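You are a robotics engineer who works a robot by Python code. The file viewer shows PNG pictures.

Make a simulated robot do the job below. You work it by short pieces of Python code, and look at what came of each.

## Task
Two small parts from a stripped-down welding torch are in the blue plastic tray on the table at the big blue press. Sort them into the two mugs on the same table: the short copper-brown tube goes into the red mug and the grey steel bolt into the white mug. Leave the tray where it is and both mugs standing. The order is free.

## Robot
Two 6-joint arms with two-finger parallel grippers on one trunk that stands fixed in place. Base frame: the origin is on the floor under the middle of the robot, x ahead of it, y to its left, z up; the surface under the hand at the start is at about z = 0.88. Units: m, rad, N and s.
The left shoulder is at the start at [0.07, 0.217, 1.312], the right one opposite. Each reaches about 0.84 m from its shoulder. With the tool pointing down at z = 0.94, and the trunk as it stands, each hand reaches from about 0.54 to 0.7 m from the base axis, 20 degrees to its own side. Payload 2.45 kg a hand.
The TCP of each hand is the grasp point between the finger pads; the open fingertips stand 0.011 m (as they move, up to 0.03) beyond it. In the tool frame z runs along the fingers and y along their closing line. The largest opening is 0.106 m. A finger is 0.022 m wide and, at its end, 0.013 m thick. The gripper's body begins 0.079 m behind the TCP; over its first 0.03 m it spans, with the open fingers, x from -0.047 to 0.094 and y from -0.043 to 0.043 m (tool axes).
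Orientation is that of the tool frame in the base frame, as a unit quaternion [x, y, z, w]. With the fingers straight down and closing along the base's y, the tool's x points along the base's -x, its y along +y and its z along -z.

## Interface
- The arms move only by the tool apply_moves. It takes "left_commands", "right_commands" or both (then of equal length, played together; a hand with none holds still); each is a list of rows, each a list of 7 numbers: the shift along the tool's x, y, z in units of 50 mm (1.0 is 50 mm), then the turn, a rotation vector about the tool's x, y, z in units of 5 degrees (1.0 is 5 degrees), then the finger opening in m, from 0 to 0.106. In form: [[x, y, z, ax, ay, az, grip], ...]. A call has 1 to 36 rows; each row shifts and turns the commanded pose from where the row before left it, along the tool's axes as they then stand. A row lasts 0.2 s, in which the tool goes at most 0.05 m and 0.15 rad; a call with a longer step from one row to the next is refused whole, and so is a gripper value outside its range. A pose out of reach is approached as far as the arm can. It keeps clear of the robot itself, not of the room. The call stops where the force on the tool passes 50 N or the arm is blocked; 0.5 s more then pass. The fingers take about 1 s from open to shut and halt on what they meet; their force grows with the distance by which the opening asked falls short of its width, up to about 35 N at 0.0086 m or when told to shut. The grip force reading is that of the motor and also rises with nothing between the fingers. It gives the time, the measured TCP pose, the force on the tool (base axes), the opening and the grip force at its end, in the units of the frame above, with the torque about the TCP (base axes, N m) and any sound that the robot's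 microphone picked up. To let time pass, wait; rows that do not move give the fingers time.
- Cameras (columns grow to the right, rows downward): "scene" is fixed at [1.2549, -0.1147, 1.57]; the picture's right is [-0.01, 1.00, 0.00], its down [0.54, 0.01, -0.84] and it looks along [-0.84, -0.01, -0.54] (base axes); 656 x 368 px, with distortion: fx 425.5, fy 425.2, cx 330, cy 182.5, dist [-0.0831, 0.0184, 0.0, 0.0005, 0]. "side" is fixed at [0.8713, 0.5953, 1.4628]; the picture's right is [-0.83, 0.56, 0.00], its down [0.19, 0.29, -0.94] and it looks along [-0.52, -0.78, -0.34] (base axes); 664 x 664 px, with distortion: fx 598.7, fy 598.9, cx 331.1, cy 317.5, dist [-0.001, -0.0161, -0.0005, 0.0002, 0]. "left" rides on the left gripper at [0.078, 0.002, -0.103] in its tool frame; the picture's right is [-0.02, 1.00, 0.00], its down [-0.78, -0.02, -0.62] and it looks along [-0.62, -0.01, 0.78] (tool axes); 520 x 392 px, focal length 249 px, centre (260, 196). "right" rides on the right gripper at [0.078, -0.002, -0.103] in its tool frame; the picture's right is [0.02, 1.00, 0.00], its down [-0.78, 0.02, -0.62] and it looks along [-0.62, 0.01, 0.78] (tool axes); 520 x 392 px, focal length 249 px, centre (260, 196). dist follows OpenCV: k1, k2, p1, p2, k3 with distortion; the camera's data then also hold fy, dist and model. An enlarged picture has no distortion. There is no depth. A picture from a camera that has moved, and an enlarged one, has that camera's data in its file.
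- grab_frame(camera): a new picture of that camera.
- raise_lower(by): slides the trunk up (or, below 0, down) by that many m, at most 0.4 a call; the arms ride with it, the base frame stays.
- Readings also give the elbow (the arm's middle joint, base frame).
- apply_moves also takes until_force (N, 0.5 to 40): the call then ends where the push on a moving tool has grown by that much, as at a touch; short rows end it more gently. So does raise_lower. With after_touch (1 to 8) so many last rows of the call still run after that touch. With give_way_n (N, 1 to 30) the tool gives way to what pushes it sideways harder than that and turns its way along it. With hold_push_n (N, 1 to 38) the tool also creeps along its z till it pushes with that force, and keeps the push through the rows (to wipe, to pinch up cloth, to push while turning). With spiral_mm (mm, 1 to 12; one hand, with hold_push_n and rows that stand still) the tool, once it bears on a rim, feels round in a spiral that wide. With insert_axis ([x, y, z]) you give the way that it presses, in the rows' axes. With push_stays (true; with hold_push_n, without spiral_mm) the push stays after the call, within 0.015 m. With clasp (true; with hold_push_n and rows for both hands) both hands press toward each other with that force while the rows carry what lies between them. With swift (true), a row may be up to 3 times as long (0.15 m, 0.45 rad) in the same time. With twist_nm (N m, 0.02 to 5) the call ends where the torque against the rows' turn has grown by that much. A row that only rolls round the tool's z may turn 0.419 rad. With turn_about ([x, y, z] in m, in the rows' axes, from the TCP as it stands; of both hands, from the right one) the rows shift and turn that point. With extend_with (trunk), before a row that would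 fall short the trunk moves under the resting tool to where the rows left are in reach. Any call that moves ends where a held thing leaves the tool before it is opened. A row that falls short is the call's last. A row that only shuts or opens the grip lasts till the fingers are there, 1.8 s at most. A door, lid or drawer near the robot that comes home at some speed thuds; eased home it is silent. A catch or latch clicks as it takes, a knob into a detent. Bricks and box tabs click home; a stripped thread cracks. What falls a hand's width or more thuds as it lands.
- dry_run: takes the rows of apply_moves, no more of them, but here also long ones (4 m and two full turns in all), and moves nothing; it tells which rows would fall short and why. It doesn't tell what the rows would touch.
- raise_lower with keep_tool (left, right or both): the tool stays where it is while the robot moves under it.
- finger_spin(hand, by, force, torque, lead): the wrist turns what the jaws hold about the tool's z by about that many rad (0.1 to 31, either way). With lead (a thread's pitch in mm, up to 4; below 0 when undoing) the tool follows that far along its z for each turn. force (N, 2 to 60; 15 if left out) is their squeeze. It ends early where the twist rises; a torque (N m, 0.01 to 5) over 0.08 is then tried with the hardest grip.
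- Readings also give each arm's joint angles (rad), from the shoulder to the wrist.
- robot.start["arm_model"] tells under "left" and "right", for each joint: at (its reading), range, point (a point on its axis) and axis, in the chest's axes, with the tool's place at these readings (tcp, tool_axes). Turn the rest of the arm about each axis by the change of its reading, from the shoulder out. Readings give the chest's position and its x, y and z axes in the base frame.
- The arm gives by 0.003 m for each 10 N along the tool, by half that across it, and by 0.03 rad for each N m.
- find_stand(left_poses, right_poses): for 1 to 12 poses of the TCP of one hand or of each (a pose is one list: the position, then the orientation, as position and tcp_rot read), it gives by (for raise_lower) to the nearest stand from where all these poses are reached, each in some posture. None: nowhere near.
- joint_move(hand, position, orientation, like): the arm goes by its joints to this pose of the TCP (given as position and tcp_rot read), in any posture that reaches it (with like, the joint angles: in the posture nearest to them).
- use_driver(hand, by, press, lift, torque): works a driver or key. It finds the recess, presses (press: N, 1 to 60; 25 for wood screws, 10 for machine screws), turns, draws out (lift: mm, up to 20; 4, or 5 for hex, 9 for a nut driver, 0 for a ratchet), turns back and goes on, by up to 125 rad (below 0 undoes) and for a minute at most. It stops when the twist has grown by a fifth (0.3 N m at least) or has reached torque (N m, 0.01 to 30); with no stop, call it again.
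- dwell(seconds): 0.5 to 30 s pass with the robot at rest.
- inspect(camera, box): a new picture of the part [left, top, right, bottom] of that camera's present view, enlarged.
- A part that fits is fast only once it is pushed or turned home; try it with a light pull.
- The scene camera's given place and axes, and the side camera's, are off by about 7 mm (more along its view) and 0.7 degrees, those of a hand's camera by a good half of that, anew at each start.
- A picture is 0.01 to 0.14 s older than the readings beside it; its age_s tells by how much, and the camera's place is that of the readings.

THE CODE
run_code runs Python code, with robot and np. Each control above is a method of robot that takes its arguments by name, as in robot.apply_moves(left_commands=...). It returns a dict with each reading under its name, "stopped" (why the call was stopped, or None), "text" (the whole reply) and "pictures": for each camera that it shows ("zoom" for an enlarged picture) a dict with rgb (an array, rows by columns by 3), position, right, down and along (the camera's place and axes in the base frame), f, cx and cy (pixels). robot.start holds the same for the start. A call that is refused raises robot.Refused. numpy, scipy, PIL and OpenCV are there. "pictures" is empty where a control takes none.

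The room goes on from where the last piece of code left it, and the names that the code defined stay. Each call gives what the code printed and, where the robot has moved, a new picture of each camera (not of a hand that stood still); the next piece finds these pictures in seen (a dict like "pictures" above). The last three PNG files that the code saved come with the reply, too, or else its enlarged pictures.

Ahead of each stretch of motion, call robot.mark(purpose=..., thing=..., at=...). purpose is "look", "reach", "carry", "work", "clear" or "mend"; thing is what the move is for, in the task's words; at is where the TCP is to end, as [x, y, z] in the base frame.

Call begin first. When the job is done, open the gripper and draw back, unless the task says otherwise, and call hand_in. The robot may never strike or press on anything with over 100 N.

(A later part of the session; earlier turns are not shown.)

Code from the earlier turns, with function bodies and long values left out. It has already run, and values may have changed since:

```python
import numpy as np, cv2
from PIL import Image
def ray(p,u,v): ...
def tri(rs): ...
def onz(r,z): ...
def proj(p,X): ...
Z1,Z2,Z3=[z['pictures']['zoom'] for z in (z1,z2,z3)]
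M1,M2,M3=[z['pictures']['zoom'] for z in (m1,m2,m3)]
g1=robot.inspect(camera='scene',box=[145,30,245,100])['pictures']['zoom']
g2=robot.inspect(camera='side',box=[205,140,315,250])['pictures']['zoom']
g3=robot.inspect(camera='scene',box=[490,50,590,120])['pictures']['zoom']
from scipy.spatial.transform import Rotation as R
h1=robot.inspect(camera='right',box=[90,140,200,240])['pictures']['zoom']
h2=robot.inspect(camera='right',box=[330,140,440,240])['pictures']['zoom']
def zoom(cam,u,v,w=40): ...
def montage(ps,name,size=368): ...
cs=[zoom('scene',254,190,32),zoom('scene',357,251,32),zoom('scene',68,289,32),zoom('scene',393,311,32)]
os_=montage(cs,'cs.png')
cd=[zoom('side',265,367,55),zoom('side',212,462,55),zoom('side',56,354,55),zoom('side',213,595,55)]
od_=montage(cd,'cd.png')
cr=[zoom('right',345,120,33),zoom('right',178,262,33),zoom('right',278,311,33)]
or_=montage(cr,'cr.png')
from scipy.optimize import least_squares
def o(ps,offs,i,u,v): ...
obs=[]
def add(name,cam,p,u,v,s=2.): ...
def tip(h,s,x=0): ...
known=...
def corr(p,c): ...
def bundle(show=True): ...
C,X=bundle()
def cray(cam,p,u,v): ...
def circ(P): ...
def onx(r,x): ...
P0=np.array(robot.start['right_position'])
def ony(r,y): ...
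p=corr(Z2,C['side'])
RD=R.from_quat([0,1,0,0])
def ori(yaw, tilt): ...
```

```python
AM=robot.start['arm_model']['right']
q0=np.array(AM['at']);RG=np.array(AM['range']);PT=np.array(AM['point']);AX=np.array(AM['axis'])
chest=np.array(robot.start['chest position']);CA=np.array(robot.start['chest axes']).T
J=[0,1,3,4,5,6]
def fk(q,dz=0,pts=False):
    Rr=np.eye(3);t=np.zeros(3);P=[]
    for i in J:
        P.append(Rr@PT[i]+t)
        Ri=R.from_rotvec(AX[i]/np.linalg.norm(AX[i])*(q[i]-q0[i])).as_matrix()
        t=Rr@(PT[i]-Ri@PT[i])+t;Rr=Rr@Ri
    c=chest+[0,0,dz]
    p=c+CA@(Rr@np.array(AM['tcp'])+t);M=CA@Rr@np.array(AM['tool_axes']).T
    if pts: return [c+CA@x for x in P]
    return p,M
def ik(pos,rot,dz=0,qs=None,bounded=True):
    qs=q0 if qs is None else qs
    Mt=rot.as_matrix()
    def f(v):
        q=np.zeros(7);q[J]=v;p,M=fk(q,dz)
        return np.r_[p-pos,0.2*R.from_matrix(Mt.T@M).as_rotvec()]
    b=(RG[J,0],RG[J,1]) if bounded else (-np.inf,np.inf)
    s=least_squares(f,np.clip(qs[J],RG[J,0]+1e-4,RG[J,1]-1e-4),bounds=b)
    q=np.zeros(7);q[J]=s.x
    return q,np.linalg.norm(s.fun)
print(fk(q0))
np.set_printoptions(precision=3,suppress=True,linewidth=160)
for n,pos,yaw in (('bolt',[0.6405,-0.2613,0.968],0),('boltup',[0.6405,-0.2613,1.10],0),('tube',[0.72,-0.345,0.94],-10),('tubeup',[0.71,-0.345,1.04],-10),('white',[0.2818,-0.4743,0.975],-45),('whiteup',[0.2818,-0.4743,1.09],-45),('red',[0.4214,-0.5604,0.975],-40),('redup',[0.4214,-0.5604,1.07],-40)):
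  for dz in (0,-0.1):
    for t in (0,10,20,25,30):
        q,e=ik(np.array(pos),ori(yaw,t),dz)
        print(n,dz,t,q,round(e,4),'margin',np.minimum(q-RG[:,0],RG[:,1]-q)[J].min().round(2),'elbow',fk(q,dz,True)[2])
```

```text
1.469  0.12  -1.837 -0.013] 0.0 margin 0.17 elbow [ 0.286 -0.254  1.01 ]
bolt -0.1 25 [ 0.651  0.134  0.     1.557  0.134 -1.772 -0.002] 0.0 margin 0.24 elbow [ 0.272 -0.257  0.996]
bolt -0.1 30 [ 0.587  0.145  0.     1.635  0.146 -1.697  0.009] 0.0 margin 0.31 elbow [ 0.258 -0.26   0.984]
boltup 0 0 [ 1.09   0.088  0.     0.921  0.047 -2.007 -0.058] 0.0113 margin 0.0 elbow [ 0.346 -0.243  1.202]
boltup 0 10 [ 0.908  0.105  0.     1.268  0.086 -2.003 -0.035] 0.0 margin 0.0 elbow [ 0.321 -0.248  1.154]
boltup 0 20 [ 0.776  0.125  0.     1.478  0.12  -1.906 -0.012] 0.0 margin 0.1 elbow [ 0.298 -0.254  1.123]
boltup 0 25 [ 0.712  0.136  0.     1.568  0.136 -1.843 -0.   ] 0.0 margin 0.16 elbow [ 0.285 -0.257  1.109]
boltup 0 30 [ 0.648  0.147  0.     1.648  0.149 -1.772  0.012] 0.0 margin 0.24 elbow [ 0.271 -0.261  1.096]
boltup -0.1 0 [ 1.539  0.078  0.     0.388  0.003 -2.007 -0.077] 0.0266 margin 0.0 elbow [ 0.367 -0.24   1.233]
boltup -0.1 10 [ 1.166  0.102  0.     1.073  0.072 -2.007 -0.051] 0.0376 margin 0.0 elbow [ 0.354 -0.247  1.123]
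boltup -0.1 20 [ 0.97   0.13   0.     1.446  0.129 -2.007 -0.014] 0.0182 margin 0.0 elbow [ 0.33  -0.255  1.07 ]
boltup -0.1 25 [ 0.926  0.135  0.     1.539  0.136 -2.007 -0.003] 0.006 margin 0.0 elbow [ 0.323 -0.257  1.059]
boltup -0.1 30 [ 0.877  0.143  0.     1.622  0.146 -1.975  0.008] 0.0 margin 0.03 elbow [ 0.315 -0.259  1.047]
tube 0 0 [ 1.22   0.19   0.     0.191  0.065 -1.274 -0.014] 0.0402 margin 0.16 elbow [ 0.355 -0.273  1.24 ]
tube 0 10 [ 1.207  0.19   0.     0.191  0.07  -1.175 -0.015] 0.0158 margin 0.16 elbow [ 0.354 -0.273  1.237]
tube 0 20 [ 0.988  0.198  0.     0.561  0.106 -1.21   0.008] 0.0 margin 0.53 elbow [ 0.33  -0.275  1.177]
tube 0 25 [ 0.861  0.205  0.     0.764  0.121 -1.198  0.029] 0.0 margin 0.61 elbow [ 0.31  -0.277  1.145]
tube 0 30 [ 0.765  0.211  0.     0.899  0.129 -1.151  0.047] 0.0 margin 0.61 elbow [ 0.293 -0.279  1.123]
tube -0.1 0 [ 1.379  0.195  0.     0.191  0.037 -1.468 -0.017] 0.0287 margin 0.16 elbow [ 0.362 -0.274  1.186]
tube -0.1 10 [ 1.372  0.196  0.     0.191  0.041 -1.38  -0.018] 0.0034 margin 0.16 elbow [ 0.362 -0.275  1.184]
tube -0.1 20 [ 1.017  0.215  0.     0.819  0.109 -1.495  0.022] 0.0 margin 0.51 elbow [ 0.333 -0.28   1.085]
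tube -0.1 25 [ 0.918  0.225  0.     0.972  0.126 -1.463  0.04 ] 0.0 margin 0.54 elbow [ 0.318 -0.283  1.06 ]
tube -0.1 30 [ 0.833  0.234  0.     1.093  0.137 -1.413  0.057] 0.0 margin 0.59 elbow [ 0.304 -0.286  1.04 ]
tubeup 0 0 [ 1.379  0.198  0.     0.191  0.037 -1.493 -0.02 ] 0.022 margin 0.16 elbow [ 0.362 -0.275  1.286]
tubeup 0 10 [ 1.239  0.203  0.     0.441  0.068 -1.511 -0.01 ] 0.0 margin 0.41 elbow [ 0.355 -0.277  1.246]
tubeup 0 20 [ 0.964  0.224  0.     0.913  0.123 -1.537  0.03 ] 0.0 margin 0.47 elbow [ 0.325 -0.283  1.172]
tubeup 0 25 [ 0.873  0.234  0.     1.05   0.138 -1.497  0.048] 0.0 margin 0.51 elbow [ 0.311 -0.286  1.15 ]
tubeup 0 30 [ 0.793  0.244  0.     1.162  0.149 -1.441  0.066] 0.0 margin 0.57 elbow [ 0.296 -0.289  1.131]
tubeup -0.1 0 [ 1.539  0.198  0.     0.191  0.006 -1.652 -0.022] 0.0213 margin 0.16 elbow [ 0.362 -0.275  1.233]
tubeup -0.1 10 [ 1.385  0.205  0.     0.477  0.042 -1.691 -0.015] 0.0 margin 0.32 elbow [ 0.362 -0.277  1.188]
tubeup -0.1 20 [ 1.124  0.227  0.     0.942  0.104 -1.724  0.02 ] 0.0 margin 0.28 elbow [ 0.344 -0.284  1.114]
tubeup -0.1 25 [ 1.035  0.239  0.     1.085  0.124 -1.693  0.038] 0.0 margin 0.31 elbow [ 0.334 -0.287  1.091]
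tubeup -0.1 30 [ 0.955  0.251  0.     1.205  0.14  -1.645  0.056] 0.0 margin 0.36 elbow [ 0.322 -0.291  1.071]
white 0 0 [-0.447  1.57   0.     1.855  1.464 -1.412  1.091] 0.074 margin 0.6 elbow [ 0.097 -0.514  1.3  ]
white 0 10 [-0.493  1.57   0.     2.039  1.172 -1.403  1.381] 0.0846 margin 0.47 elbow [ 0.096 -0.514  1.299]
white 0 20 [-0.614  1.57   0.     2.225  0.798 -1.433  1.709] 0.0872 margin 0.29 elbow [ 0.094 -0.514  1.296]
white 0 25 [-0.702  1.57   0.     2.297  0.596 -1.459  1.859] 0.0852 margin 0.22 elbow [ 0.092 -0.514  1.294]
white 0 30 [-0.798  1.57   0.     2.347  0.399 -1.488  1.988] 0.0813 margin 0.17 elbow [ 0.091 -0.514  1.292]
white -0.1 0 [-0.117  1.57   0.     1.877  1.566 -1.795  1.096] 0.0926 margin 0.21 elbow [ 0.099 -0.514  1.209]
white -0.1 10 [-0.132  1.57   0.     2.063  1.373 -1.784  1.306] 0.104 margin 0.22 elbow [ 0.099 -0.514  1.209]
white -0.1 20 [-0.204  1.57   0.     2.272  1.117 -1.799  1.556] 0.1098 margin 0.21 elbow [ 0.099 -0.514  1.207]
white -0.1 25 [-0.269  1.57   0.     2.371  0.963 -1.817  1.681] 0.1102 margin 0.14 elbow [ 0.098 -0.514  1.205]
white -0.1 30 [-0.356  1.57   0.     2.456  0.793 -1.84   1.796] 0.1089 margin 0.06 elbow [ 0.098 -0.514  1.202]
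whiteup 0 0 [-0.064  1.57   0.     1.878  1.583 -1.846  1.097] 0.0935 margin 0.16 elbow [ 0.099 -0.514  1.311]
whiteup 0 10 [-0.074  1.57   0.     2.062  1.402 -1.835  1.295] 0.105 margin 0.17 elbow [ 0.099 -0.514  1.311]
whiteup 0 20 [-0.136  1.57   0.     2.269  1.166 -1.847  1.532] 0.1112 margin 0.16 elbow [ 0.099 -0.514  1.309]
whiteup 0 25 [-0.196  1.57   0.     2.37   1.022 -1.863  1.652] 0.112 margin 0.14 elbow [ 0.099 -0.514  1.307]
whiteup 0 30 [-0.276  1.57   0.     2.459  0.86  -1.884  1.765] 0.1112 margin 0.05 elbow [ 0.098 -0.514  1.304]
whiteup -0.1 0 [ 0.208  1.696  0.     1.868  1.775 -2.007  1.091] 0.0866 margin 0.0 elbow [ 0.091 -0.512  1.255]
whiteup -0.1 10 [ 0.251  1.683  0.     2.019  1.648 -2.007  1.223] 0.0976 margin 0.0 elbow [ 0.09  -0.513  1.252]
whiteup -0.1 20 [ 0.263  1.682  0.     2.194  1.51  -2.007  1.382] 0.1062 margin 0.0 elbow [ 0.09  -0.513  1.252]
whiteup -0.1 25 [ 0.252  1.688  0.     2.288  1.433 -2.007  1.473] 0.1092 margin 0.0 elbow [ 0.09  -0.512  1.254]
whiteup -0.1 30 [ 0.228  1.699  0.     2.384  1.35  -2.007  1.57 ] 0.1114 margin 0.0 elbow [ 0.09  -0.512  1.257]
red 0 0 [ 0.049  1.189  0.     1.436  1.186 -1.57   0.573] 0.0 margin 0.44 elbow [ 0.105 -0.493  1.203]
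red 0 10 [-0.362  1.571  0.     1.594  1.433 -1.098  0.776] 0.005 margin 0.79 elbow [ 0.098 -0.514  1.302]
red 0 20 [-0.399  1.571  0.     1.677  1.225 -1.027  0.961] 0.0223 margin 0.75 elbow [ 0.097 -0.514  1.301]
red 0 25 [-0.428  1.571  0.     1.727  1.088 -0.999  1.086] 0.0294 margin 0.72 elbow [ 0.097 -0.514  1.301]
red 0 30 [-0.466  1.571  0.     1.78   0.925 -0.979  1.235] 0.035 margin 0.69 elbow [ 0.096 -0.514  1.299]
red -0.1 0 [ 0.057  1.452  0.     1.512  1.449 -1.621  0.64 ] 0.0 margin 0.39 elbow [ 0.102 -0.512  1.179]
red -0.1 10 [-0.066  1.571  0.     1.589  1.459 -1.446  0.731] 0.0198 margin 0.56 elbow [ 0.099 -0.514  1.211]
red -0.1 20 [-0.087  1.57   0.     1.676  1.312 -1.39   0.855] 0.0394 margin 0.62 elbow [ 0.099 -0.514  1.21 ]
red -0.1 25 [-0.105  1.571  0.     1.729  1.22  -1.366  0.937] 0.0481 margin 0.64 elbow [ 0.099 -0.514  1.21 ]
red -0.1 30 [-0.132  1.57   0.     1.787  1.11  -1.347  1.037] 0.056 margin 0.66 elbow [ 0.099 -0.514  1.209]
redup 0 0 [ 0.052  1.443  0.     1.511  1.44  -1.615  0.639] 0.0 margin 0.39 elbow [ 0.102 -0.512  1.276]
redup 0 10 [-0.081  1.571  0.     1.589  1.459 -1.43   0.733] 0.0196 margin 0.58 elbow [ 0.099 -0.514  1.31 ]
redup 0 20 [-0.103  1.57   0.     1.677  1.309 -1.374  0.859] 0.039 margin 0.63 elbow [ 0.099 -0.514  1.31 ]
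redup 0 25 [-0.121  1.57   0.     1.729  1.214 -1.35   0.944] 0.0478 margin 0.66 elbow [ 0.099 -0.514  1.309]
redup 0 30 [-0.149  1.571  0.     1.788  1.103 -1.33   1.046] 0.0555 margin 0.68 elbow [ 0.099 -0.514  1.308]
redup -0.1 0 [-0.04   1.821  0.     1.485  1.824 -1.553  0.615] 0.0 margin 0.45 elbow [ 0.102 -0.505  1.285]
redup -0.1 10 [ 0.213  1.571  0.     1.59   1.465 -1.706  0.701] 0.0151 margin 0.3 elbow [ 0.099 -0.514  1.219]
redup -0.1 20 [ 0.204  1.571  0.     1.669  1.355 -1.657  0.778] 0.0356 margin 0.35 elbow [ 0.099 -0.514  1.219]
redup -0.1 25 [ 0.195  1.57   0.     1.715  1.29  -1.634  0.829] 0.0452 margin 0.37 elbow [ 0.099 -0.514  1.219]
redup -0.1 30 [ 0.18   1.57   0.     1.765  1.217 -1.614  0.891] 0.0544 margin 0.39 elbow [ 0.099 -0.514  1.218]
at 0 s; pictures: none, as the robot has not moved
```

```python
P=fk(q0,0,True);print(np.array(P))
SH=P[1].copy();LW=np.linalg.norm(fk(q0)[0]-P[4]);print(LW)
# wrist reach table versus elbow angle
q4s=np.linspace(0.2,2.5,200);tab=[]
for a in q4s:
    q=q0.copy();q[1]=1.5705;q[3]=a;w=fk(q,0,True)[4]-fk(q,0,True)[1];tab.append([np.linalg.norm(w),-w[1]])
tab=np.array(tab);print(tab[::20])
def wmargin(pos,rot,dz):
    w=np.array(pos)-rot.apply([0,0,LW])-(SH+[0,0,dz]);d=np.linalg.norm(w)
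    ym=np.interp(d,tab[::-1,0],tab[::-1,1])
    return round(tab[0,0]-d,3),round(ym+w[1],3)
for n,pos in (('white',[0.281,-0.474,0.975]),('whiteup',[0.281,-0.474,1.07]),('red',[0.4214,-0.5604,0.975]),('redup',[0.4214,-0.5604,1.05])):
    for dz in (0,0.05,0.1,0.15):
        print(n,dz,[(t,max((wmargin(pos,ori(y,t),dz)[1],y) for y in range(-180,180,10)),wmargin(pos,ori(-90,t),dz)[1]) for t in (0,5,10,15,20,25)].__repr__().replace('np.float64',''))
for n,pos,y in (('bolt',[0.6405,-0.2613,0.968],-5),('tube',[0.718,-0.345,0.94],-10)):
    for dz in (0,0.05,0.1,0.15):
        print(n,dz,[(t,float(wmargin(pos,ori(y,t),dz)[0])) for t in (0,5,10,15,20,25,30,35,40)])
```

```text
[[ 0.07  -0.148  1.313]
 [ 0.07  -0.217  1.313]
 [ 0.085 -0.513  1.355]
 [ 0.183 -0.491  1.392]
 [ 0.367 -0.389  1.455]
 [ 0.367 -0.389  1.4  ]]
0.21700132310827058
[[0.623 0.619]
 [0.618 0.603]
 [0.606 0.57 ]
 [0.585 0.523]
 [0.556 0.463]
 [0.52  0.395]
 [0.477 0.322]
 [0.428 0.247]
 [0.373 0.175]
 [0.313 0.11 ]]
white 0 [(0, ((-0.104), 170), (-0.104)), (5, ((-0.09), -160), (-0.1)), (10, ((-0.074), -160), (-0.094)), (15, ((-0.057), -160), (-0.086)), (20, ((-0.038), -160), (-0.077)), (25, ((-0.018), -160), (-0.065))]
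white 0.05 [(0, ((-0.081), 170), (-0.081)), (5, ((-0.067), -150), (-0.077)), (10, ((-0.05), -160), (-0.07)), (15, ((-0.032), -160), (-0.062)), (20, ((-0.012), -160), (-0.051)), (25, ((0.01), -170), (-0.039))]
white 0.1 [(0, ((-0.049), 170), (-0.049)), (5, ((-0.034), -170), (-0.045)), (10, ((-0.018), -160), (-0.038)), (15, ((0.002), -170), (-0.029)), (20, ((0.023), -170), (-0.018)), (25, ((0.046), -170), (-0.005))]
white 0.15 [(0, ((-0.009), 170), (-0.009)), (5, ((0.006), -150), (-0.004)), (10, ((0.024), -170), (0.002)), (15, ((0.044), -170), (0.012)), (20, ((0.066), -170), (0.024)), (25, ((0.091), -170), (0.038))]
whiteup 0 [(0, ((-0.126), 170), (-0.126)), (5, ((-0.113), -150), (-0.122)), (10, ((-0.098), -160), (-0.117)), (15, ((-0.082), -160), (-0.11)), (20, ((-0.065), -160), (-0.102)), (25, ((-0.047), -160), (-0.093))]
whiteup 0.05 [(0, ((-0.118), 170), (-0.118)), (5, ((-0.104), -160), (-0.114)), (10, ((-0.089), -160), (-0.108)), (15, ((-0.072), -160), (-0.101)), (20, ((-0.054), -160), (-0.092)), (25, ((-0.035), -160), (-0.082))]
whiteup 0.1 [(0, ((-0.102), 170), (-0.102)), (5, ((-0.088), -160), (-0.098)), (10, ((-0.072), -160), (-0.092)), (15, ((-0.055), -160), (-0.084)), (20, ((-0.036), -160), (-0.074)), (25, ((-0.015), -170), (-0.063))]
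whiteup 0.15 [(0, ((-0.078), 170), (-0.078)), (5, ((-0.064), -150), (-0.074)), (10, ((-0.047), -160), (-0.067)), (15, ((-0.029), -160), (-0.059)), (20, ((-0.009), -160), (-0.049)), (25, ((0.013), -160), (-0.036))]
red 0 [(0, ((0.027), 170), (0.027)), (5, ((0.051), 170), (0.024)), (10, ((0.077), 170), (0.024)), (15, ((0.105), 170), (0.026)), (20, ((0.135), 170), (0.029)), (25, ((0.168), 170), (0.035))]
red 0.05 [(0, ((0.052), 170), (0.052)), (5, ((0.076), 170), (0.049)), (10, ((0.103), 170), (0.049)), (15, ((0.133), 170), (0.052)), (20, ((0.165), 170), (0.056)), (25, ((0.199), 170), (0.063))]
red 0.1 [(0, ((0.086), 170), (0.086)), (5, ((0.111), 170), (0.083)), (10, ((0.139), 170), (0.084)), (15, ((0.17), 170), (0.086)), (20, ((0.204), 170), (0.092)), (25, ((0.244), 170), (0.099))]
red 0.15 [(0, ((0.13), 170), (0.13)), (5, ((0.156), 170), (0.127)), (10, ((0.185), 170), (0.127)), (15, ((0.219), 170), (0.13)), (20, ((0.263), 170), (0.136)), (25, ((0.289), -170), (0.145))]
redup 0 [(0, ((0.005), 170), (0.005)), (5, ((0.029), 170), (0.003)), (10, ((0.054), 170), (0.002)), (15, ((0.081), 170), (0.003)), (20, ((0.109), 170), (0.005)), (25, ((0.139), 170), (0.009))]
redup 0.05 [(0, ((0.017), 170), (0.017)), (5, ((0.041), 170), (0.015)), (10, ((0.067), 170), (0.014)), (15, ((0.095), 170), (0.016)), (20, ((0.124), 170), (0.019)), (25, ((0.156), 170), (0.024))]
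redup 0.1 [(0, ((0.038), 170), (0.038)), (5, ((0.063), 170), (0.036)), (10, ((0.089), 170), (0.036)), (15, ((0.118), 170), (0.037)), (20, ((0.149), 170), (0.042)), (25, ((0.182), 170), (0.048))]
redup 0.15 [(0, ((0.068), 170), (0.068)), (5, ((0.093), 170), (0.065)), (10, ((0.12), 170), (0.065)), (15, ((0.15), 170), (0.068)), (20, ((0.183), 170), (0.073)), (25, ((0.22), 160), (0.08))]
bolt 0 [(0, 0.036), (5, 0.055), (10, 0.072), (15, 0.089), (20, 0.105), (25, 0.12), (30, 0.133), (35, 0.145), (40, 0.155)]
bolt 0.05 [(0, 0.023), (5, 0.041), (10, 0.058), (15, 0.074), (20, 0.089), (25, 0.103), (30, 0.115), (35, 0.125), (40, 0.133)]
bolt 0.1 [(0, 0.007), (5, 0.024), (10, 0.04), (15, 0.056), (20, 0.069), (25, 0.082), (30, 0.093), (35, 0.101), (40, 0.108)]
bolt 0.15 [(0, -0.013), (5, 0.003), (10, 0.019), (15, 0.033), (20, 0.046), (25, 0.057), (30, 0.067), (35, 0.074), (40, 0.079)]
tube 0 [(0, -0.056), (5, -0.038), (10, -0.02), (15, -0.003), (20, 0.013), (25, 0.027), (30, 0.04), (35, 0.052), (40, 0.062)]
tube 0.05 [(0, -0.069), (5, -0.051), (10, -0.034), (15, -0.018), (20, -0.003), (25, 0.011), (30, 0.023), (35, 0.033), (40, 0.042)]
tube 0.1 [(0, -0.086), (5, -0.068), (10, -0.052), (15, -0.037), (20, -0.022), (25, -0.01), (30, 0.001), (35, 0.011), (40, 0.018)]
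tube 0.15 [(0, -0.105), (5, -0.088), (10, -0.073), (15, -0.058), (20, -0.045), (25, -0.033), (30, -0.023), (35, -0.015), (40, -0.009)]
at 0 s; pictures: none, as the robot has not moved
```

```python
from scipy.interpolate import PchipInterpolator
from scipy.spatial.transform import RotationSpline, Slerp
last=robot.start
def cur(): return np.array(last['right_position']),R.from_quat(last['right_tcp_rot'])
def rows_from(poses,grips,start=None):
    p,r=start or cur();rows=[]
    for (p2,r2),g in zip(poses,grips):
        rows.append([float(x) for x in np.r_[r.inv().apply(p2-p)/0.05,np.degrees((r.inv()*r2).as_rotvec())/5,g]])
        p,r=p2,r2
    return rows
def path(wps,step=0.04,astep=0.12,ease=True,nmin=3):
    # wps: list of (pos,rot,grip), first is the start; smooth, eased
    P=np.array([w[0] for w in wps],float);Rs=[w[1] for w in wps];G=[w[2] for w in wps]
    d=[max(np.linalg.norm(P[i+1]-P[i])/step,(Rs[i].inv()*Rs[i+1]).magnitude()/astep,1e-3) for i in range(len(P)-1)]
    s=np.r_[0,np.cumsum(d)]
    fp=PchipInterpolator(s,P);fr=PchipInterpolator(s,np.array([(r*Rs[0].inv()).as_rotvec() for r in Rs]));fg=PchipInterpolator(s,G)
    ss=np.linspace(0,s[-1],600);pp=fp(ss);rr=R.from_rotvec(fr(ss))
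    c=np.r_[0,np.cumsum(np.maximum(np.linalg.norm(np.diff(pp,axis=0),axis=1)/step,(rr[:-1].inv()*rr[1:]).magnitude()/astep)+1e-9)]
    n=nmin
    while True:
        k=np.arange(n);v=np.minimum(1,np.minimum((k+0.7)/2.5,(n-k-0.4)/3.0))
        if v.sum()>=c[-1]:break
        n+=1
    u=np.interp(np.cumsum(v)/v.sum()*c[-1],c,ss)
    return [(fp(x),R.from_rotvec(fr(x))*Rs[0]) for x in u],[float(np.clip(fg(x),0,0.106)) for x in u]
def check(poses,dz,qs,every=1):
    q=np.array(qs,float)
    for i,(p,r) in enumerate(poses):
        q2,e=ik(p,r,dz,q)
        if i%every==0 or e>1e-3 or i==len(poses)-1:print(i,p,q2,round(e,4),'lim',np.minimum(q2-RG[:,0],RG[:,1]-q2)[J].min().round(2),'dq',np.abs(q2-q).max().round(2),[float(x) for x in wmargin(p,r,dz)])
        q=q2
    return q
def show(r):
    global last
    last=r
    print({k:r[k] for k in r if k.startswith('right_') or k in('stopped','time_s','chest position')})
    print([l for l in r['text'].split('\n') if not l.startswith(('left_','right_','chest','time_s'))])
Rt=ori(-10,23);zt=Rt.apply([0,0,1])
tube_g=np.array([0.7262,-0.3462,0.914])-0.030*zt
pre=tube_g-0.115*zt
qd=np.array([0.86,0.2,0,0.8,0.12,-1.2,0.03])
qpre,e=ik(pre,Rt,0,qd);print(pre,qpre,e)
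ps,gs=path([(*cur(),0.106),(pre,Rt,0.055)])
print(robot.dry_run(right_commands=rows_from(ps,gs))['text'])
for t in np.linspace(0,1,9):
    q=q0+(qpre-q0)*t;p,M=fk(q);print(round(t,2),p,M[:,2],fk(q,0,True)[2])
Rr_=ori(-105,23);zr=Rr_.apply([0,0,1])
red=np.array([0.4214,-0.5604,0.9736])
def at(tip_,r): return np.array(tip_)-0.030*r.apply([0,0,1])
wp=[(tube_g,Rt,0),(at([0.722,-0.347,0.98],Rt),Rt,0),(at([0.66,-0.40,1.07],ori(-30,23)),ori(-30,23),0),(at([0.54,-0.50,1.07],ori(-75,23)),ori(-75,23),0),(at(red+[0,0,0.05],Rr_),Rr_,0)]
ps,gs=path(wp);check(ps,0,qpre)
```

```text
[ 0.67  -0.336  1.047] [ 0.756  0.255  0.     1.288  0.171 -1.652  0.085] 9.911859290134154e-12
right hand would fall short: row 7, 8, 9, 10, 11, 12 (row 7: joint 2 at its end (1 is at the shoulder); short by 0.039 m and 0.052 rad; another posture of the arm reaches the last pose; with extend_with the robot looks for a place from which the rows are in reach)
0.0 [ 0.367 -0.389  1.238] [ 0.001 -0.001 -1.   ] [ 0.085 -0.513  1.355]
0.12 [ 0.418 -0.413  1.229] [ 0.162  0.03  -0.986] [ 0.105 -0.514  1.308]
0.25 [ 0.466 -0.433  1.215] [ 0.288  0.043 -0.957] [ 0.129 -0.506  1.263]
0.38 [ 0.51  -0.448  1.195] [ 0.375  0.042 -0.926] [ 0.157 -0.488  1.222]
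0.5 [ 0.55  -0.453  1.168] [ 0.427  0.029 -0.904] [ 0.186 -0.462  1.187]
0.62 [ 0.586 -0.446  1.136] [ 0.446  0.011 -0.895] [ 0.215 -0.428  1.159]
0.75 [ 0.619 -0.424  1.103] [ 0.44  -0.011 -0.898] [ 0.243 -0.388  1.139]
0.88 [ 0.648 -0.387  1.072] [ 0.417 -0.037 -0.908] [ 0.269 -0.342  1.127]
1.0 [ 0.67  -0.336  1.047] [ 0.385 -0.068 -0.921] [ 0.289 -0.292  1.124]
0 [ 0.715 -0.344  0.952] [ 0.869  0.208  0.     0.797  0.123 -1.275  0.03 ] 0.0 lim 0.61 dq 0.49 [0.028, 0.431]
1 [ 0.713 -0.344  0.979] [ 0.87   0.216  0.     0.876  0.127 -1.354  0.035] 0.0 lim 0.62 dq 0.08 [0.036, 0.414]
2 [ 0.709 -0.346  1.017] [ 0.877  0.229  0.     0.981  0.134 -1.467  0.045] 0.0 lim 0.54 dq 0.11 [0.048, 0.388]
3 [ 0.694 -0.357  1.051] [ 0.865  0.256  0.     1.107  0.13  -1.584  0.119] 0.0 lim 0.42 dq 0.13 [0.064, 0.349]
4 [ 0.675 -0.373  1.079] [ 0.849  0.292  0.     1.221  0.121 -1.691  0.222] 0.0 lim 0.32 dq 0.11 [0.081, 0.31]
5 [ 0.656 -0.389  1.096] [ 0.828  0.329  0.     1.306  0.114 -1.768  0.325] 0.0 lim 0.24 dq 0.1 [0.094, 0.278]
6 [ 0.638 -0.404  1.098] [ 0.79   0.365  0.     1.371  0.11  -1.813  0.43 ] 0.0 lim 0.19 dq 0.11 [0.105, 0.251]
7 [ 0.622 -0.419  1.098] [ 0.757  0.399  0.     1.418  0.107 -1.85   0.535] 0.0 lim 0.16 dq 0.1 [0.113, 0.23]
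8 [ 0.606 -0.433  1.098] [ 0.731  0.433  0.     1.452  0.104 -1.885  0.638] 0.0 lim 0.12 dq 0.1 [0.12, 0.212]
9 [ 0.591 -0.447  1.098] [ 0.708  0.468  0.     1.479  0.105 -1.919  0.74 ] 0.0 lim 0.09 dq 0.1 [0.125, 0.196]
10 [ 0.575 -0.46   1.098] [ 0.686  0.505  0.     1.501  0.112 -1.953  0.843] 0.0 lim 0.05 dq 0.1 [0.129, 0.18]
11 [ 0.558 -0.474  1.098] [ 0.661  0.549  0.     1.524  0.13  -1.989  0.949] 0.0 lim 0.02 dq 0.11 [0.133, 0.164]
12 [ 0.539 -0.487  1.098] [ 0.619  0.61   0.     1.556  0.176 -2.007  1.068] 0.0037 lim 0.0 dq 0.12 [0.138, 0.145]
13 [ 0.518 -0.501  1.095] [ 0.55   0.699  0.     1.602  0.27  -2.007  1.213] 0.0092 lim 0.0 dq 0.15 [0.144, 0.124]
14 [ 0.494 -0.514  1.086] [ 0.466  0.798  0.     1.644  0.382 -2.007  1.375] 0.0102 lim 0.0 dq 0.16 [0.151, 0.101]
15 [ 0.468 -0.528  1.074] [ 0.381  0.892  0.     1.67   0.487 -2.007  1.537] 0.0072 lim 0.0 dq 0.16 [0.157, 0.077]
16 [ 0.445 -0.539  1.062] [ 0.31   0.962  0.     1.678  0.565 -2.007  1.669] 0.002 lim 0.0 dq 0.13 [0.163, 0.056]
17 [ 0.43  -0.546  1.054] [ 0.253  1.018  0.     1.684  0.632 -1.989  1.761] 0.0 lim 0.02 dq 0.09 [0.165, 0.043]
18 [ 0.424 -0.549  1.051] [ 0.225  1.048  0.     1.689  0.668 -1.973  1.801] 0.0 lim 0.03 dq 0.04 [0.166, 0.039]
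at 0 s; pictures: scene, side
```

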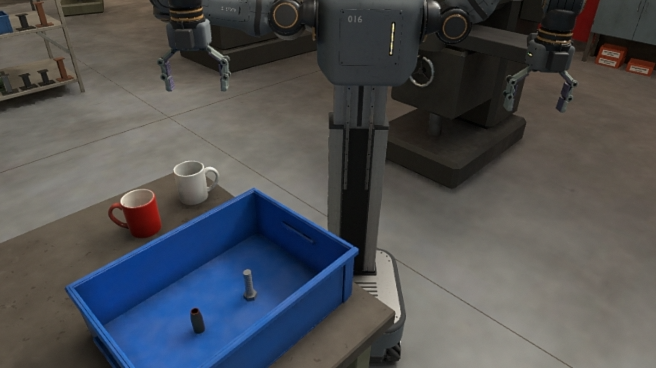

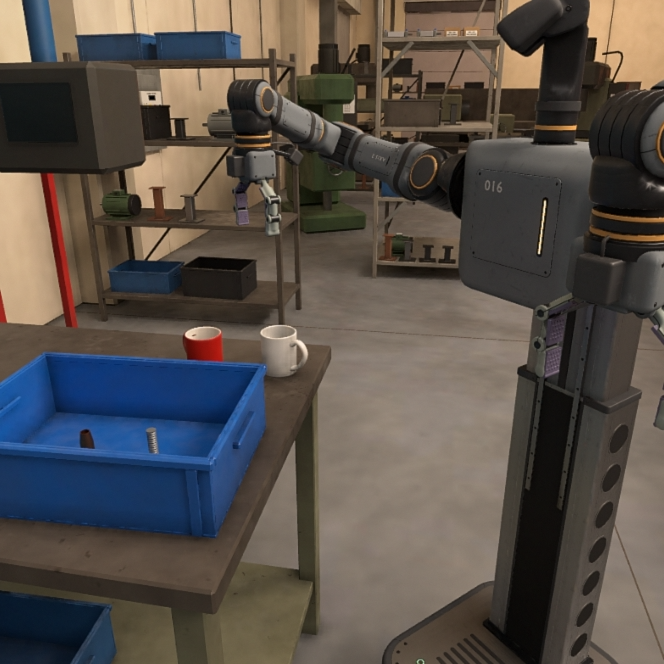

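```python
robot.mark(purpose='reach',thing='short copper-brown tube',at=[float(x) for x in tube_g])
show(robot.joint_move(hand='right',position=[float(x) for x in pre],orientation=[float(x) for x in Rt.as_quat()],like=[float(x) for x in qpre]))
```

```text
{'stopped': None, 'time_s': 3.7, 'right_position': [0.6711, -0.3366, 1.0466], 'right_tcp_rot': [0.084, 0.976, -0.019, 0.199], 'right_ft_force': [-0.2, 0.1, 0.3], 'right_wrist_torque': [0.0, 0.02, 0.0], 'right_width': 0.1059, 'right_finger_force': 0.1, 'right_joint angles': [0.747, 0.258, 0.0, 1.311, 0.175, -1.663, 0.086], 'right_elbow': [0.2836, -0.2904, 1.1197], 'chest position': [0.0039, 0.0008, 1.3119]}
['trunk travel left (down, up): [-0.785, 0.155]']
at 4 s; pictures: scene, right, side
```

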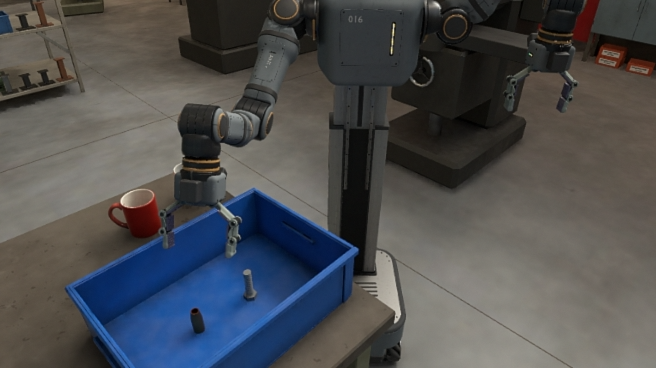

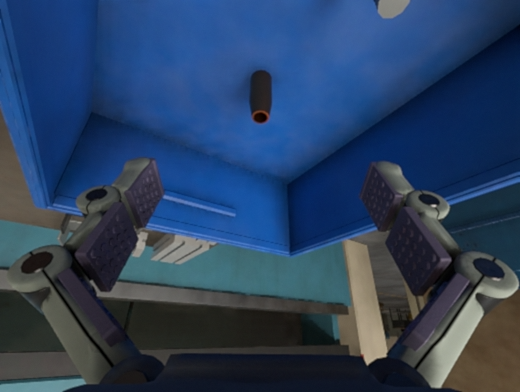

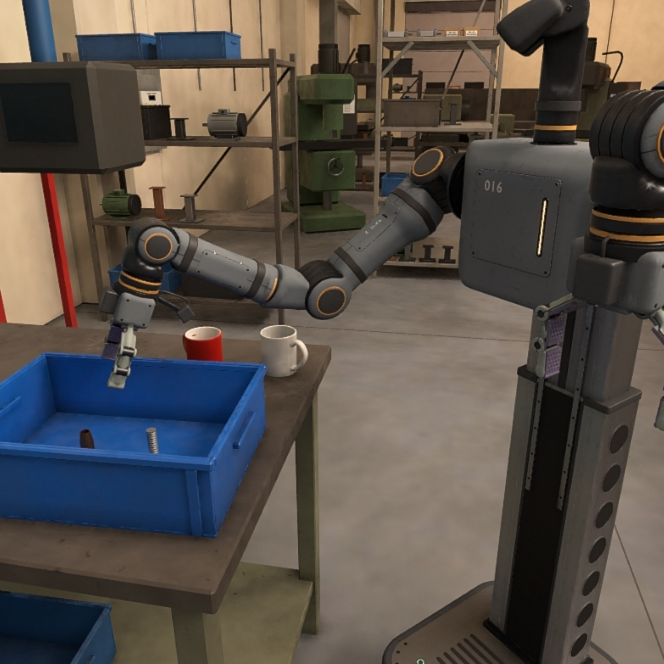

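```python
k1=robot.inspect(camera='right',box=[215,60,305,135])['pictures']['zoom']
k2=robot.inspect(camera='scene',box=[145,195,255,265])['pictures']['zoom']
k3=robot.inspect(camera='side',box=[55,325,185,455])['pictures']['zoom']
print(proj(corr(k1,C['right']),X['tube_top']),proj(corr(k1,C['right']),X['tube_base']))
P1,R1=cur()
for cam,k in (('scene',k2),('side',k3)):
    print([proj(corr(k,C[cam]),P1+R1.apply([x,s*0.054,0.010])).round(1) for s in (-1,1) for x in (-.011,.011)])
```

```text
[273.887 299.513] [276.358 101.06 ]
[array([152.1, 290.3]), array([185.6, 270.2]), array([455.3, 332.1]), array([480.8, 310.4])]
[array([229.9, 170.2]), array([296.7, 183.1]), array([260.5, 305.1]), array([333.5, 317.7])]
at 4 s; pictures: 065_zoom.png, 066_zoom.png, 067_zoom.png
```

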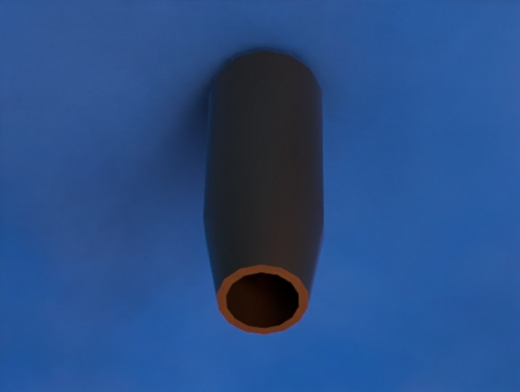

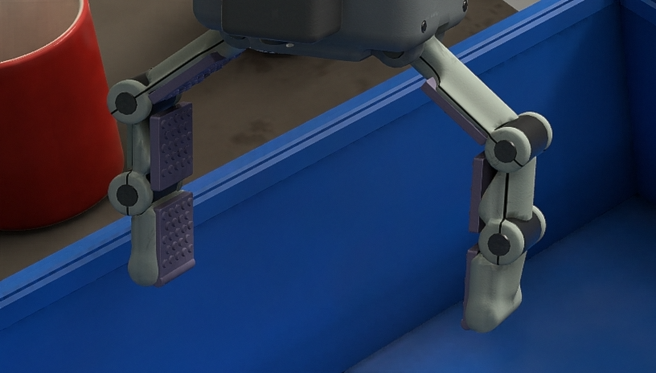

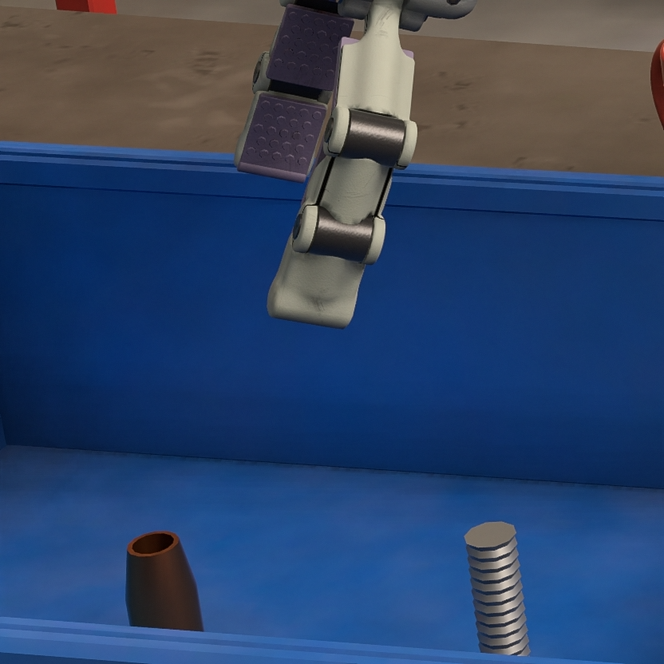

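```python
def tip2(P,Rm,s,x): return lambda q:P+Rm.apply([x,s*(0.054+q[0]),0.011+q[1]])
known.update({'a--':tip2(P1,R1,-1,-.011),'a-+':tip2(P1,R1,-1,.011),'a+-':tip2(P1,R1,1,-.011)})
add('a--','scene',k2,162,285,4);add('a-+','scene',k2,194,265,4);add('a+-','scene',k2,464,329,4)
add('a--','side',k3,238,169,4);add('a-+','side',k3,305,180,4)
add('tube_top','right',k1,262.5,299.5,1.5);add('tube_base','right',k1,265,93,4)
np.set_printoptions(precision=4)
C,X=bundle()
p=corr(k1,C['right']);print([(dz,proj(p,X['tube_top']-[0,0,dz]).round()) for dz in (.015,.018,.021,.054)])
print('dia',120*((X['tube_top']-[0,0,.018]-p['position'])@p['along'])/p['f'])
```

```text
scene [ 0.0047  0.0041  0.017  -0.004   0.018  -0.0047]
side [-0.0029 -0.0009 -0.0087 -0.0074  0.0082  0.0042]
right [-0.0001 -0.0009  0.0033 -0.0003 -0.0109 -0.0027]
q [-0.0001 -0.0022] cost 12.245795232779725
A [ 0.4328 -0.275   1.0086] [0.0011 0.001  0.0021]
B [ 0.6268 -0.0612  1.0075] [0.0016 0.0015 0.0022]
C [ 0.7406 -0.5492  1.0077] [0.0013 0.0014 0.0019]
T [0.6709 0.0302 0.8774] [0.0016 0.0013 0.0025]
bolt_head [ 0.6409 -0.2635  0.8932] [0.0013 0.0009 0.0022]
bolt_top [ 0.6413 -0.2633  0.9546] [0.0009 0.0006 0.0018]
red [ 0.4213 -0.5626  0.9734] [0.0011 0.0016 0.0025]
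tube_base [ 0.7263 -0.349   0.8837] [0.0014 0.0009 0.0023]
tube_top [ 0.7266 -0.3486  0.9383] [0.0009 0.0005 0.0017]
white [ 0.2814 -0.4761  0.9732] [0.0023 0.0025 0.003 ]
[('scene', 'r+', array([ 1.6, -0.3]))]
[(0.015, array([264., 239.])), (0.018, array([264., 227.])), (0.021, array([265., 216.])), (0.054, array([268.,  98.]))]
dia 0.021811816027793803
at 4 s; pictures: none, as the robot has not moved
```

```python
tube_g=at([0.7266,-0.3487,0.9105],Rt)
ps,gs=path([(*cur(),0.106),(tube_g,Rt,0.045)],step=0.028)
gs=[max(0.045,0.106-0.02*(i+1)) for i in range(len(ps))]
rows=rows_from(ps,gs)
t=robot.dry_run(right_commands=rows)['text'];print(len(rows),t)
assert 'fall short' not in t or 'no row' in t.lower()
robot.mark(purpose='reach',thing='short copper-brown tube',at=[float(x) for x in tube_g])
show(robot.apply_moves(right_commands=rows))
P,Rm=cur();err=Rm.inv().apply(np.array([0.7266,-0.3487,0.9105])-P);print(err)
k4=robot.inspect(camera='right',box=[190,90,330,200])['pictures']['zoom']
k5=robot.inspect(camera='scene',box=[150,270,260,345])['pictures']['zoom']
k6=robot.inspect(camera='side',box=[40,360,160,480])['pictures']['zoom']
```

```text
7 every row is in reach
{'stopped': None, 'time_s': 5.6, 'right_position': [0.7138, -0.3455, 0.939], 'right_tcp_rot': [0.085, 0.976, -0.015, 0.198], 'right_ft_force': [1.0, -0.7, 0.8], 'right_wrist_torque': [0.0, -0.02, 0.0], 'right_width': 0.045, 'right_finger_force': 0.3, 'right_joint angles': [0.846, 0.215, 0.0, 0.803, 0.136, -1.255, 0.026], 'right_elbow': [0.309, -0.2815, 1.1431], 'chest position': [0.0042, 0.0009, 1.3119]}
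["right joints allow a turn about the tool's z of: [2.967, -2.967]", 'trunk travel left (down, up): [-0.785, 0.155]']
[-0.001  -0.0011  0.0314]
at 6 s; pictures: scene, right, side, 070_zoom.png, 071_zoom.png, 072_zoom.png
```

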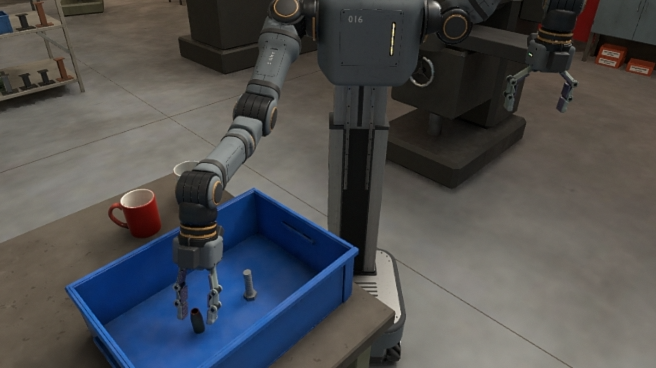

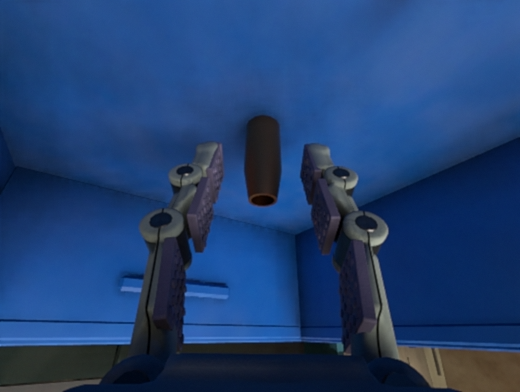

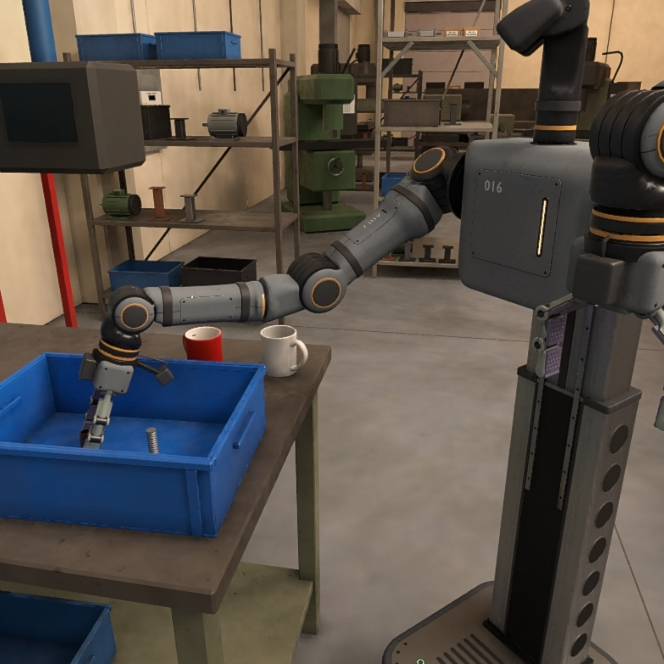

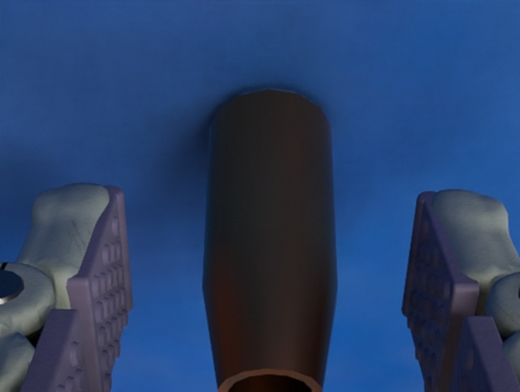

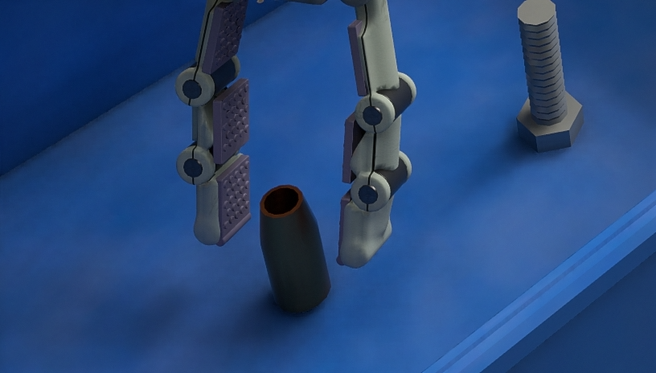

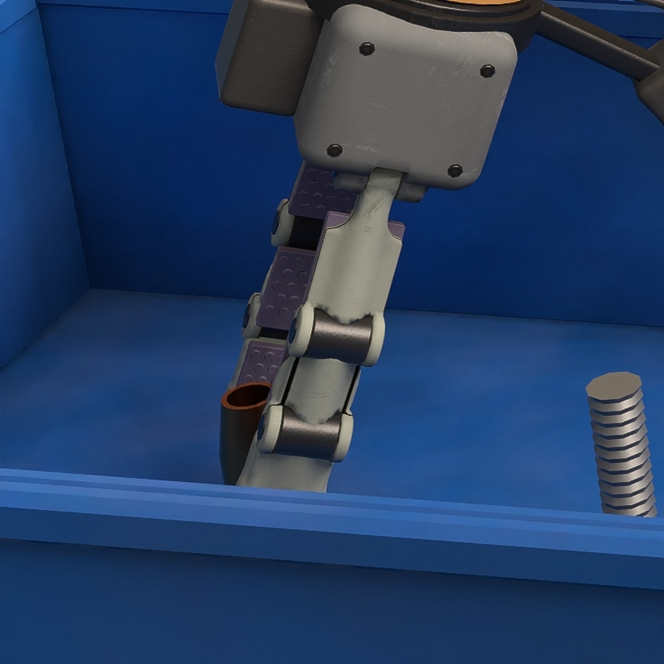

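```python
P2,R2=cur()
def tool(x,P=None,Rm=None):
    if P is None:P,Rm=cur()
    return Rm.inv().apply(np.array(x)-P)
for n,a,b in (('L front',(220,246),(131,308)),('L back',(250,218),(122,189)),('R front',(337,262),(403,313))):
    x,e=tri([cray('scene',k5,*a),cray('right',k4,*b)]);print(n,tool(x),e)
for dz in (0,.019,.028,.0545): print(dz,tool(X['tube_top']-[0,0,dz]))
x,e=tri([cray('scene',k5,282,201),cray('side',k6,249,397),cray('right',last['pictures']['right'],262.5,199.5)]);print(x,tool(x),e)
```

```text
L front [-0.0111 -0.0252  0.029 ] [0.0006, 0.0006]
L back [ 0.0118 -0.0247  0.0288] [0.0005, 0.0005]
R front [-0.0105  0.0222  0.0282] [0.0005, 0.0005]
0 [-0.0119 -0.0009  0.0058]
0.019 [-0.0045 -0.0009  0.0233]
0.028 [-0.001  -0.001   0.0316]
0.0545 [ 0.0094 -0.0011  0.056 ]
Traceback (most recent call last):
  File "code15", line 9, in <module>
    x,e=tri([cray('scene',k5,282,201),cray('side',k6,249,397),cray('right',last['pictures']['right'],262.5,199.5)]);print(x,tool(x),e)
                                                                           ~~~~~~~~~~~~~~~~^^^^^^^^^
KeyError: 'right'
at 6 s; pictures: none, as the robot has not moved
```

```python
robot.mark(purpose='reach',thing='short copper-brown tube',at=[float(x) for x in tube_g])
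show(robot.apply_moves(right_commands=[[-0.02,-0.005,0.03,0,0,0,0.03],[0,0,0,0,0,0,0.014]]))
k4=robot.inspect(camera='right',box=[180,100,340,230])['pictures']['zoom']
k5=robot.inspect(camera='scene',box=[150,270,260,345])['pictures']['zoom']
```

```text
{'stopped': None, 'time_s': 7.0, 'right_position': [0.716, -0.3465, 0.9379], 'right_tcp_rot': [0.086, 0.976, -0.017, 0.199], 'right_ft_force': [0.1, 0.0, 0.3], 'right_wrist_torque': [-0.01, 0.01, -0.01], 'right_width': 0.0218, 'right_finger_force': 24.3, 'right_joint angles': [0.862, 0.213, 0.0, 0.771, 0.131, -1.241, 0.023], 'right_elbow': [0.3106, -0.2783, 1.1453], 'chest position': [0.0039, 0.001, 1.3119]}
["right joints allow a turn about the tool's z of: [2.967, -2.967]", 'trunk travel left (down, up): [-0.785, 0.155]']
at 7 s; pictures: scene, right, side, 075_zoom.png, 076_zoom.png
```

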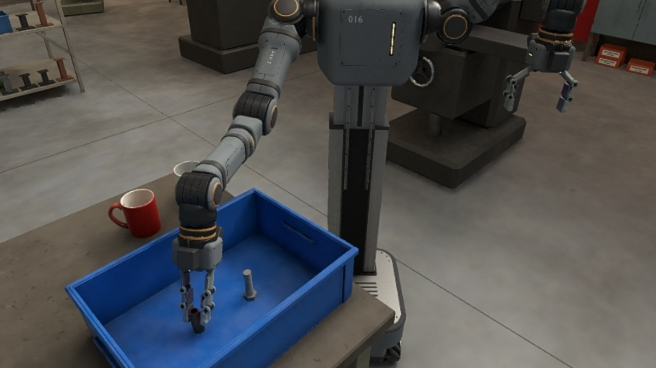

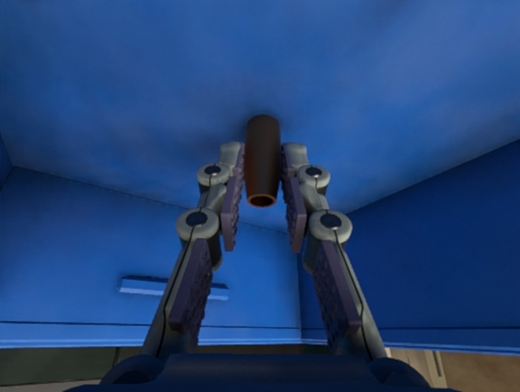

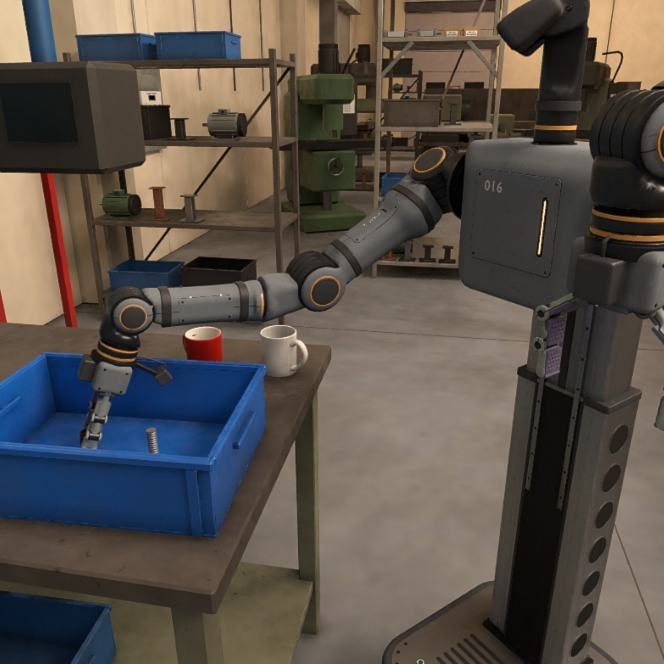

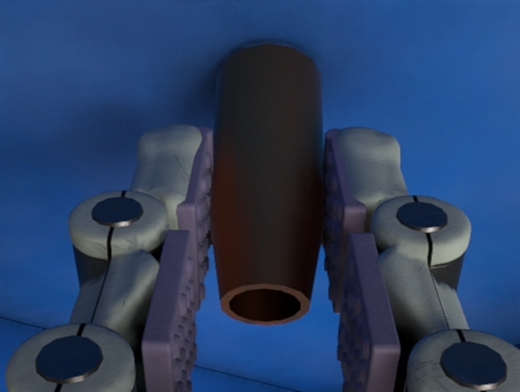

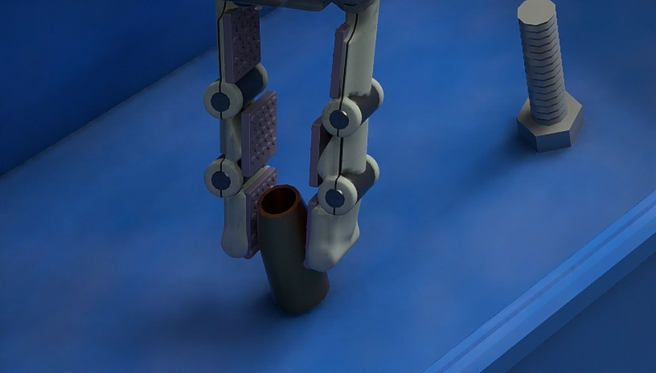

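```python
np.set_printoptions(precision=3)
red=X['red'].copy();white=X['white'].copy()
P3,R3=cur();tb=tool(X['tube_base'])
nAC=np.array([0.665,0.747,0])
Rre=ori(-15,-4);p_entry=red+[0.008,-0.002,0.078]
wp=[(P3,R3,.014),(P3+[-0.004,-0.002,0.06],ori(-10,22),.014),(np.array([0.655,-0.39,1.088]),ori(-11,16),.014),(np.array([0.53,-0.487,1.098]),ori(-13,3),.014),(p_entry,Rre,.014)]
ps,gs=path(wp);check(ps,0,last['right_joint angles'])
for p,r in ps:
    b=p+r.apply(tb);c=p+r.apply([0.1,0,-0.09]);print('tube',round((b-X['A'])@nAC,3),round(b[2],3),'cam',round((c-X['A'])@nAC,3),round(c[2],3))
rows=rows_from(ps,gs);print(robot.dry_run(right_commands=rows)['text'])
```

```text
0 [ 0.716 -0.347  0.948] [ 0.88   0.211  0.     0.765  0.125 -1.255  0.024] 0.0 lim 0.61 dq 0.02 [0.025, 0.435]
1 [ 0.714 -0.347  0.974] [ 0.885  0.218  0.     0.836  0.129 -1.337  0.027] 0.0 lim 0.62 dq 0.08 [0.032, 0.42]
2 [ 0.709 -0.35   1.011] [ 0.905  0.233  0.     0.919  0.137 -1.459  0.028] 0.0 lim 0.55 dq 0.12 [0.041, 0.397]
3 [ 0.696 -0.36   1.045] [ 0.913  0.266  0.     1.012  0.163 -1.587  0.027] 0.0 lim 0.42 dq 0.13 [0.052, 0.364]
4 [ 0.676 -0.375  1.074] [ 0.914  0.314  0.     1.099  0.202 -1.713  0.026] 0.0 lim 0.29 dq 0.13 [0.063, 0.325]
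5 [ 0.649 -0.395  1.089] [ 0.894  0.381  0.     1.177  0.264 -1.823  0.026] 0.0 lim 0.18 dq 0.11 [0.074, 0.282]
6 [ 0.619 -0.418  1.093] [ 0.858  0.46   0.     1.236  0.341 -1.91   0.027] 0.0 lim 0.1 dq 0.09 [0.083, 0.24]
7 [ 0.589 -0.441  1.096] [ 0.821  0.545  0.     1.279  0.425 -1.98   0.03 ] 0.0 lim 0.03 dq 0.08 [0.09, 0.202]
8 [ 0.559 -0.464  1.097] [ 0.759  0.65   0.     1.328  0.546 -2.007  0.046] 0.0054 lim 0.0 dq 0.12 [0.095, 0.166]
9 [ 0.529 -0.487  1.098] [ 0.672  0.778  0.     1.385  0.701 -2.007  0.079] 0.0105 lim 0.0 dq 0.15 [0.1, 0.131]
10 [ 0.5   -0.51   1.093] [ 0.592  0.89   0.     1.408  0.824 -2.007  0.097] 0.0086 lim 0.0 dq 0.12 [0.104, 0.099]
11 [ 0.472 -0.532  1.08 ] [ 0.527  0.967  0.     1.391  0.897 -2.007  0.086] 0.0018 lim 0.0 dq 0.08 [0.107, 0.071]
12 [ 0.448 -0.55   1.065] [ 0.429  1.055  0.     1.386  0.997 -1.954  0.086] 0.0 lim 0.05 dq 0.1 [0.108, 0.05]
13 [ 0.435 -0.561  1.055] [ 0.351  1.119  0.     1.385  1.072 -1.901  0.089] 0.0 lim 0.11 dq 0.08 [0.108, 0.039]
14 [ 0.429 -0.565  1.051] [ 0.32   1.143  0.     1.384  1.101 -1.879  0.089] 0.0 lim 0.13 dq 0.03 [0.107, 0.035]
tube 0.14 0.894 cam 0.068 0.992
tube 0.138 0.92 cam 0.067 1.019
tube 0.132 0.957 cam 0.061 1.058
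tube 0.115 0.991 cam 0.046 1.096
tube 0.09 1.019 cam 0.024 1.128
tube 0.055 1.034 cam -0.007 1.15
tube 0.017 1.038 cam -0.041 1.16
tube -0.022 1.041 cam -0.076 1.17
tube -0.061 1.043 cam -0.11 1.177
tube -0.099 1.043 cam -0.145 1.183
tube -0.137 1.039 cam -0.179 1.182
tube -0.173 1.026 cam -0.211 1.172
tube -0.202 1.012 cam -0.238 1.16
tube -0.22 1.002 cam -0.255 1.152
tube -0.226 0.998 cam -0.261 1.148
right hand would fall short: row 9, 10 (row 9: joint 5 at its end (1 is at the shoulder); short by 0.016 m and 0.035 rad; another posture of the arm reaches the last pose; with extend_with the robot looks for a place from which the rows are in reach)
at 7 s; pictures: scene, side
```

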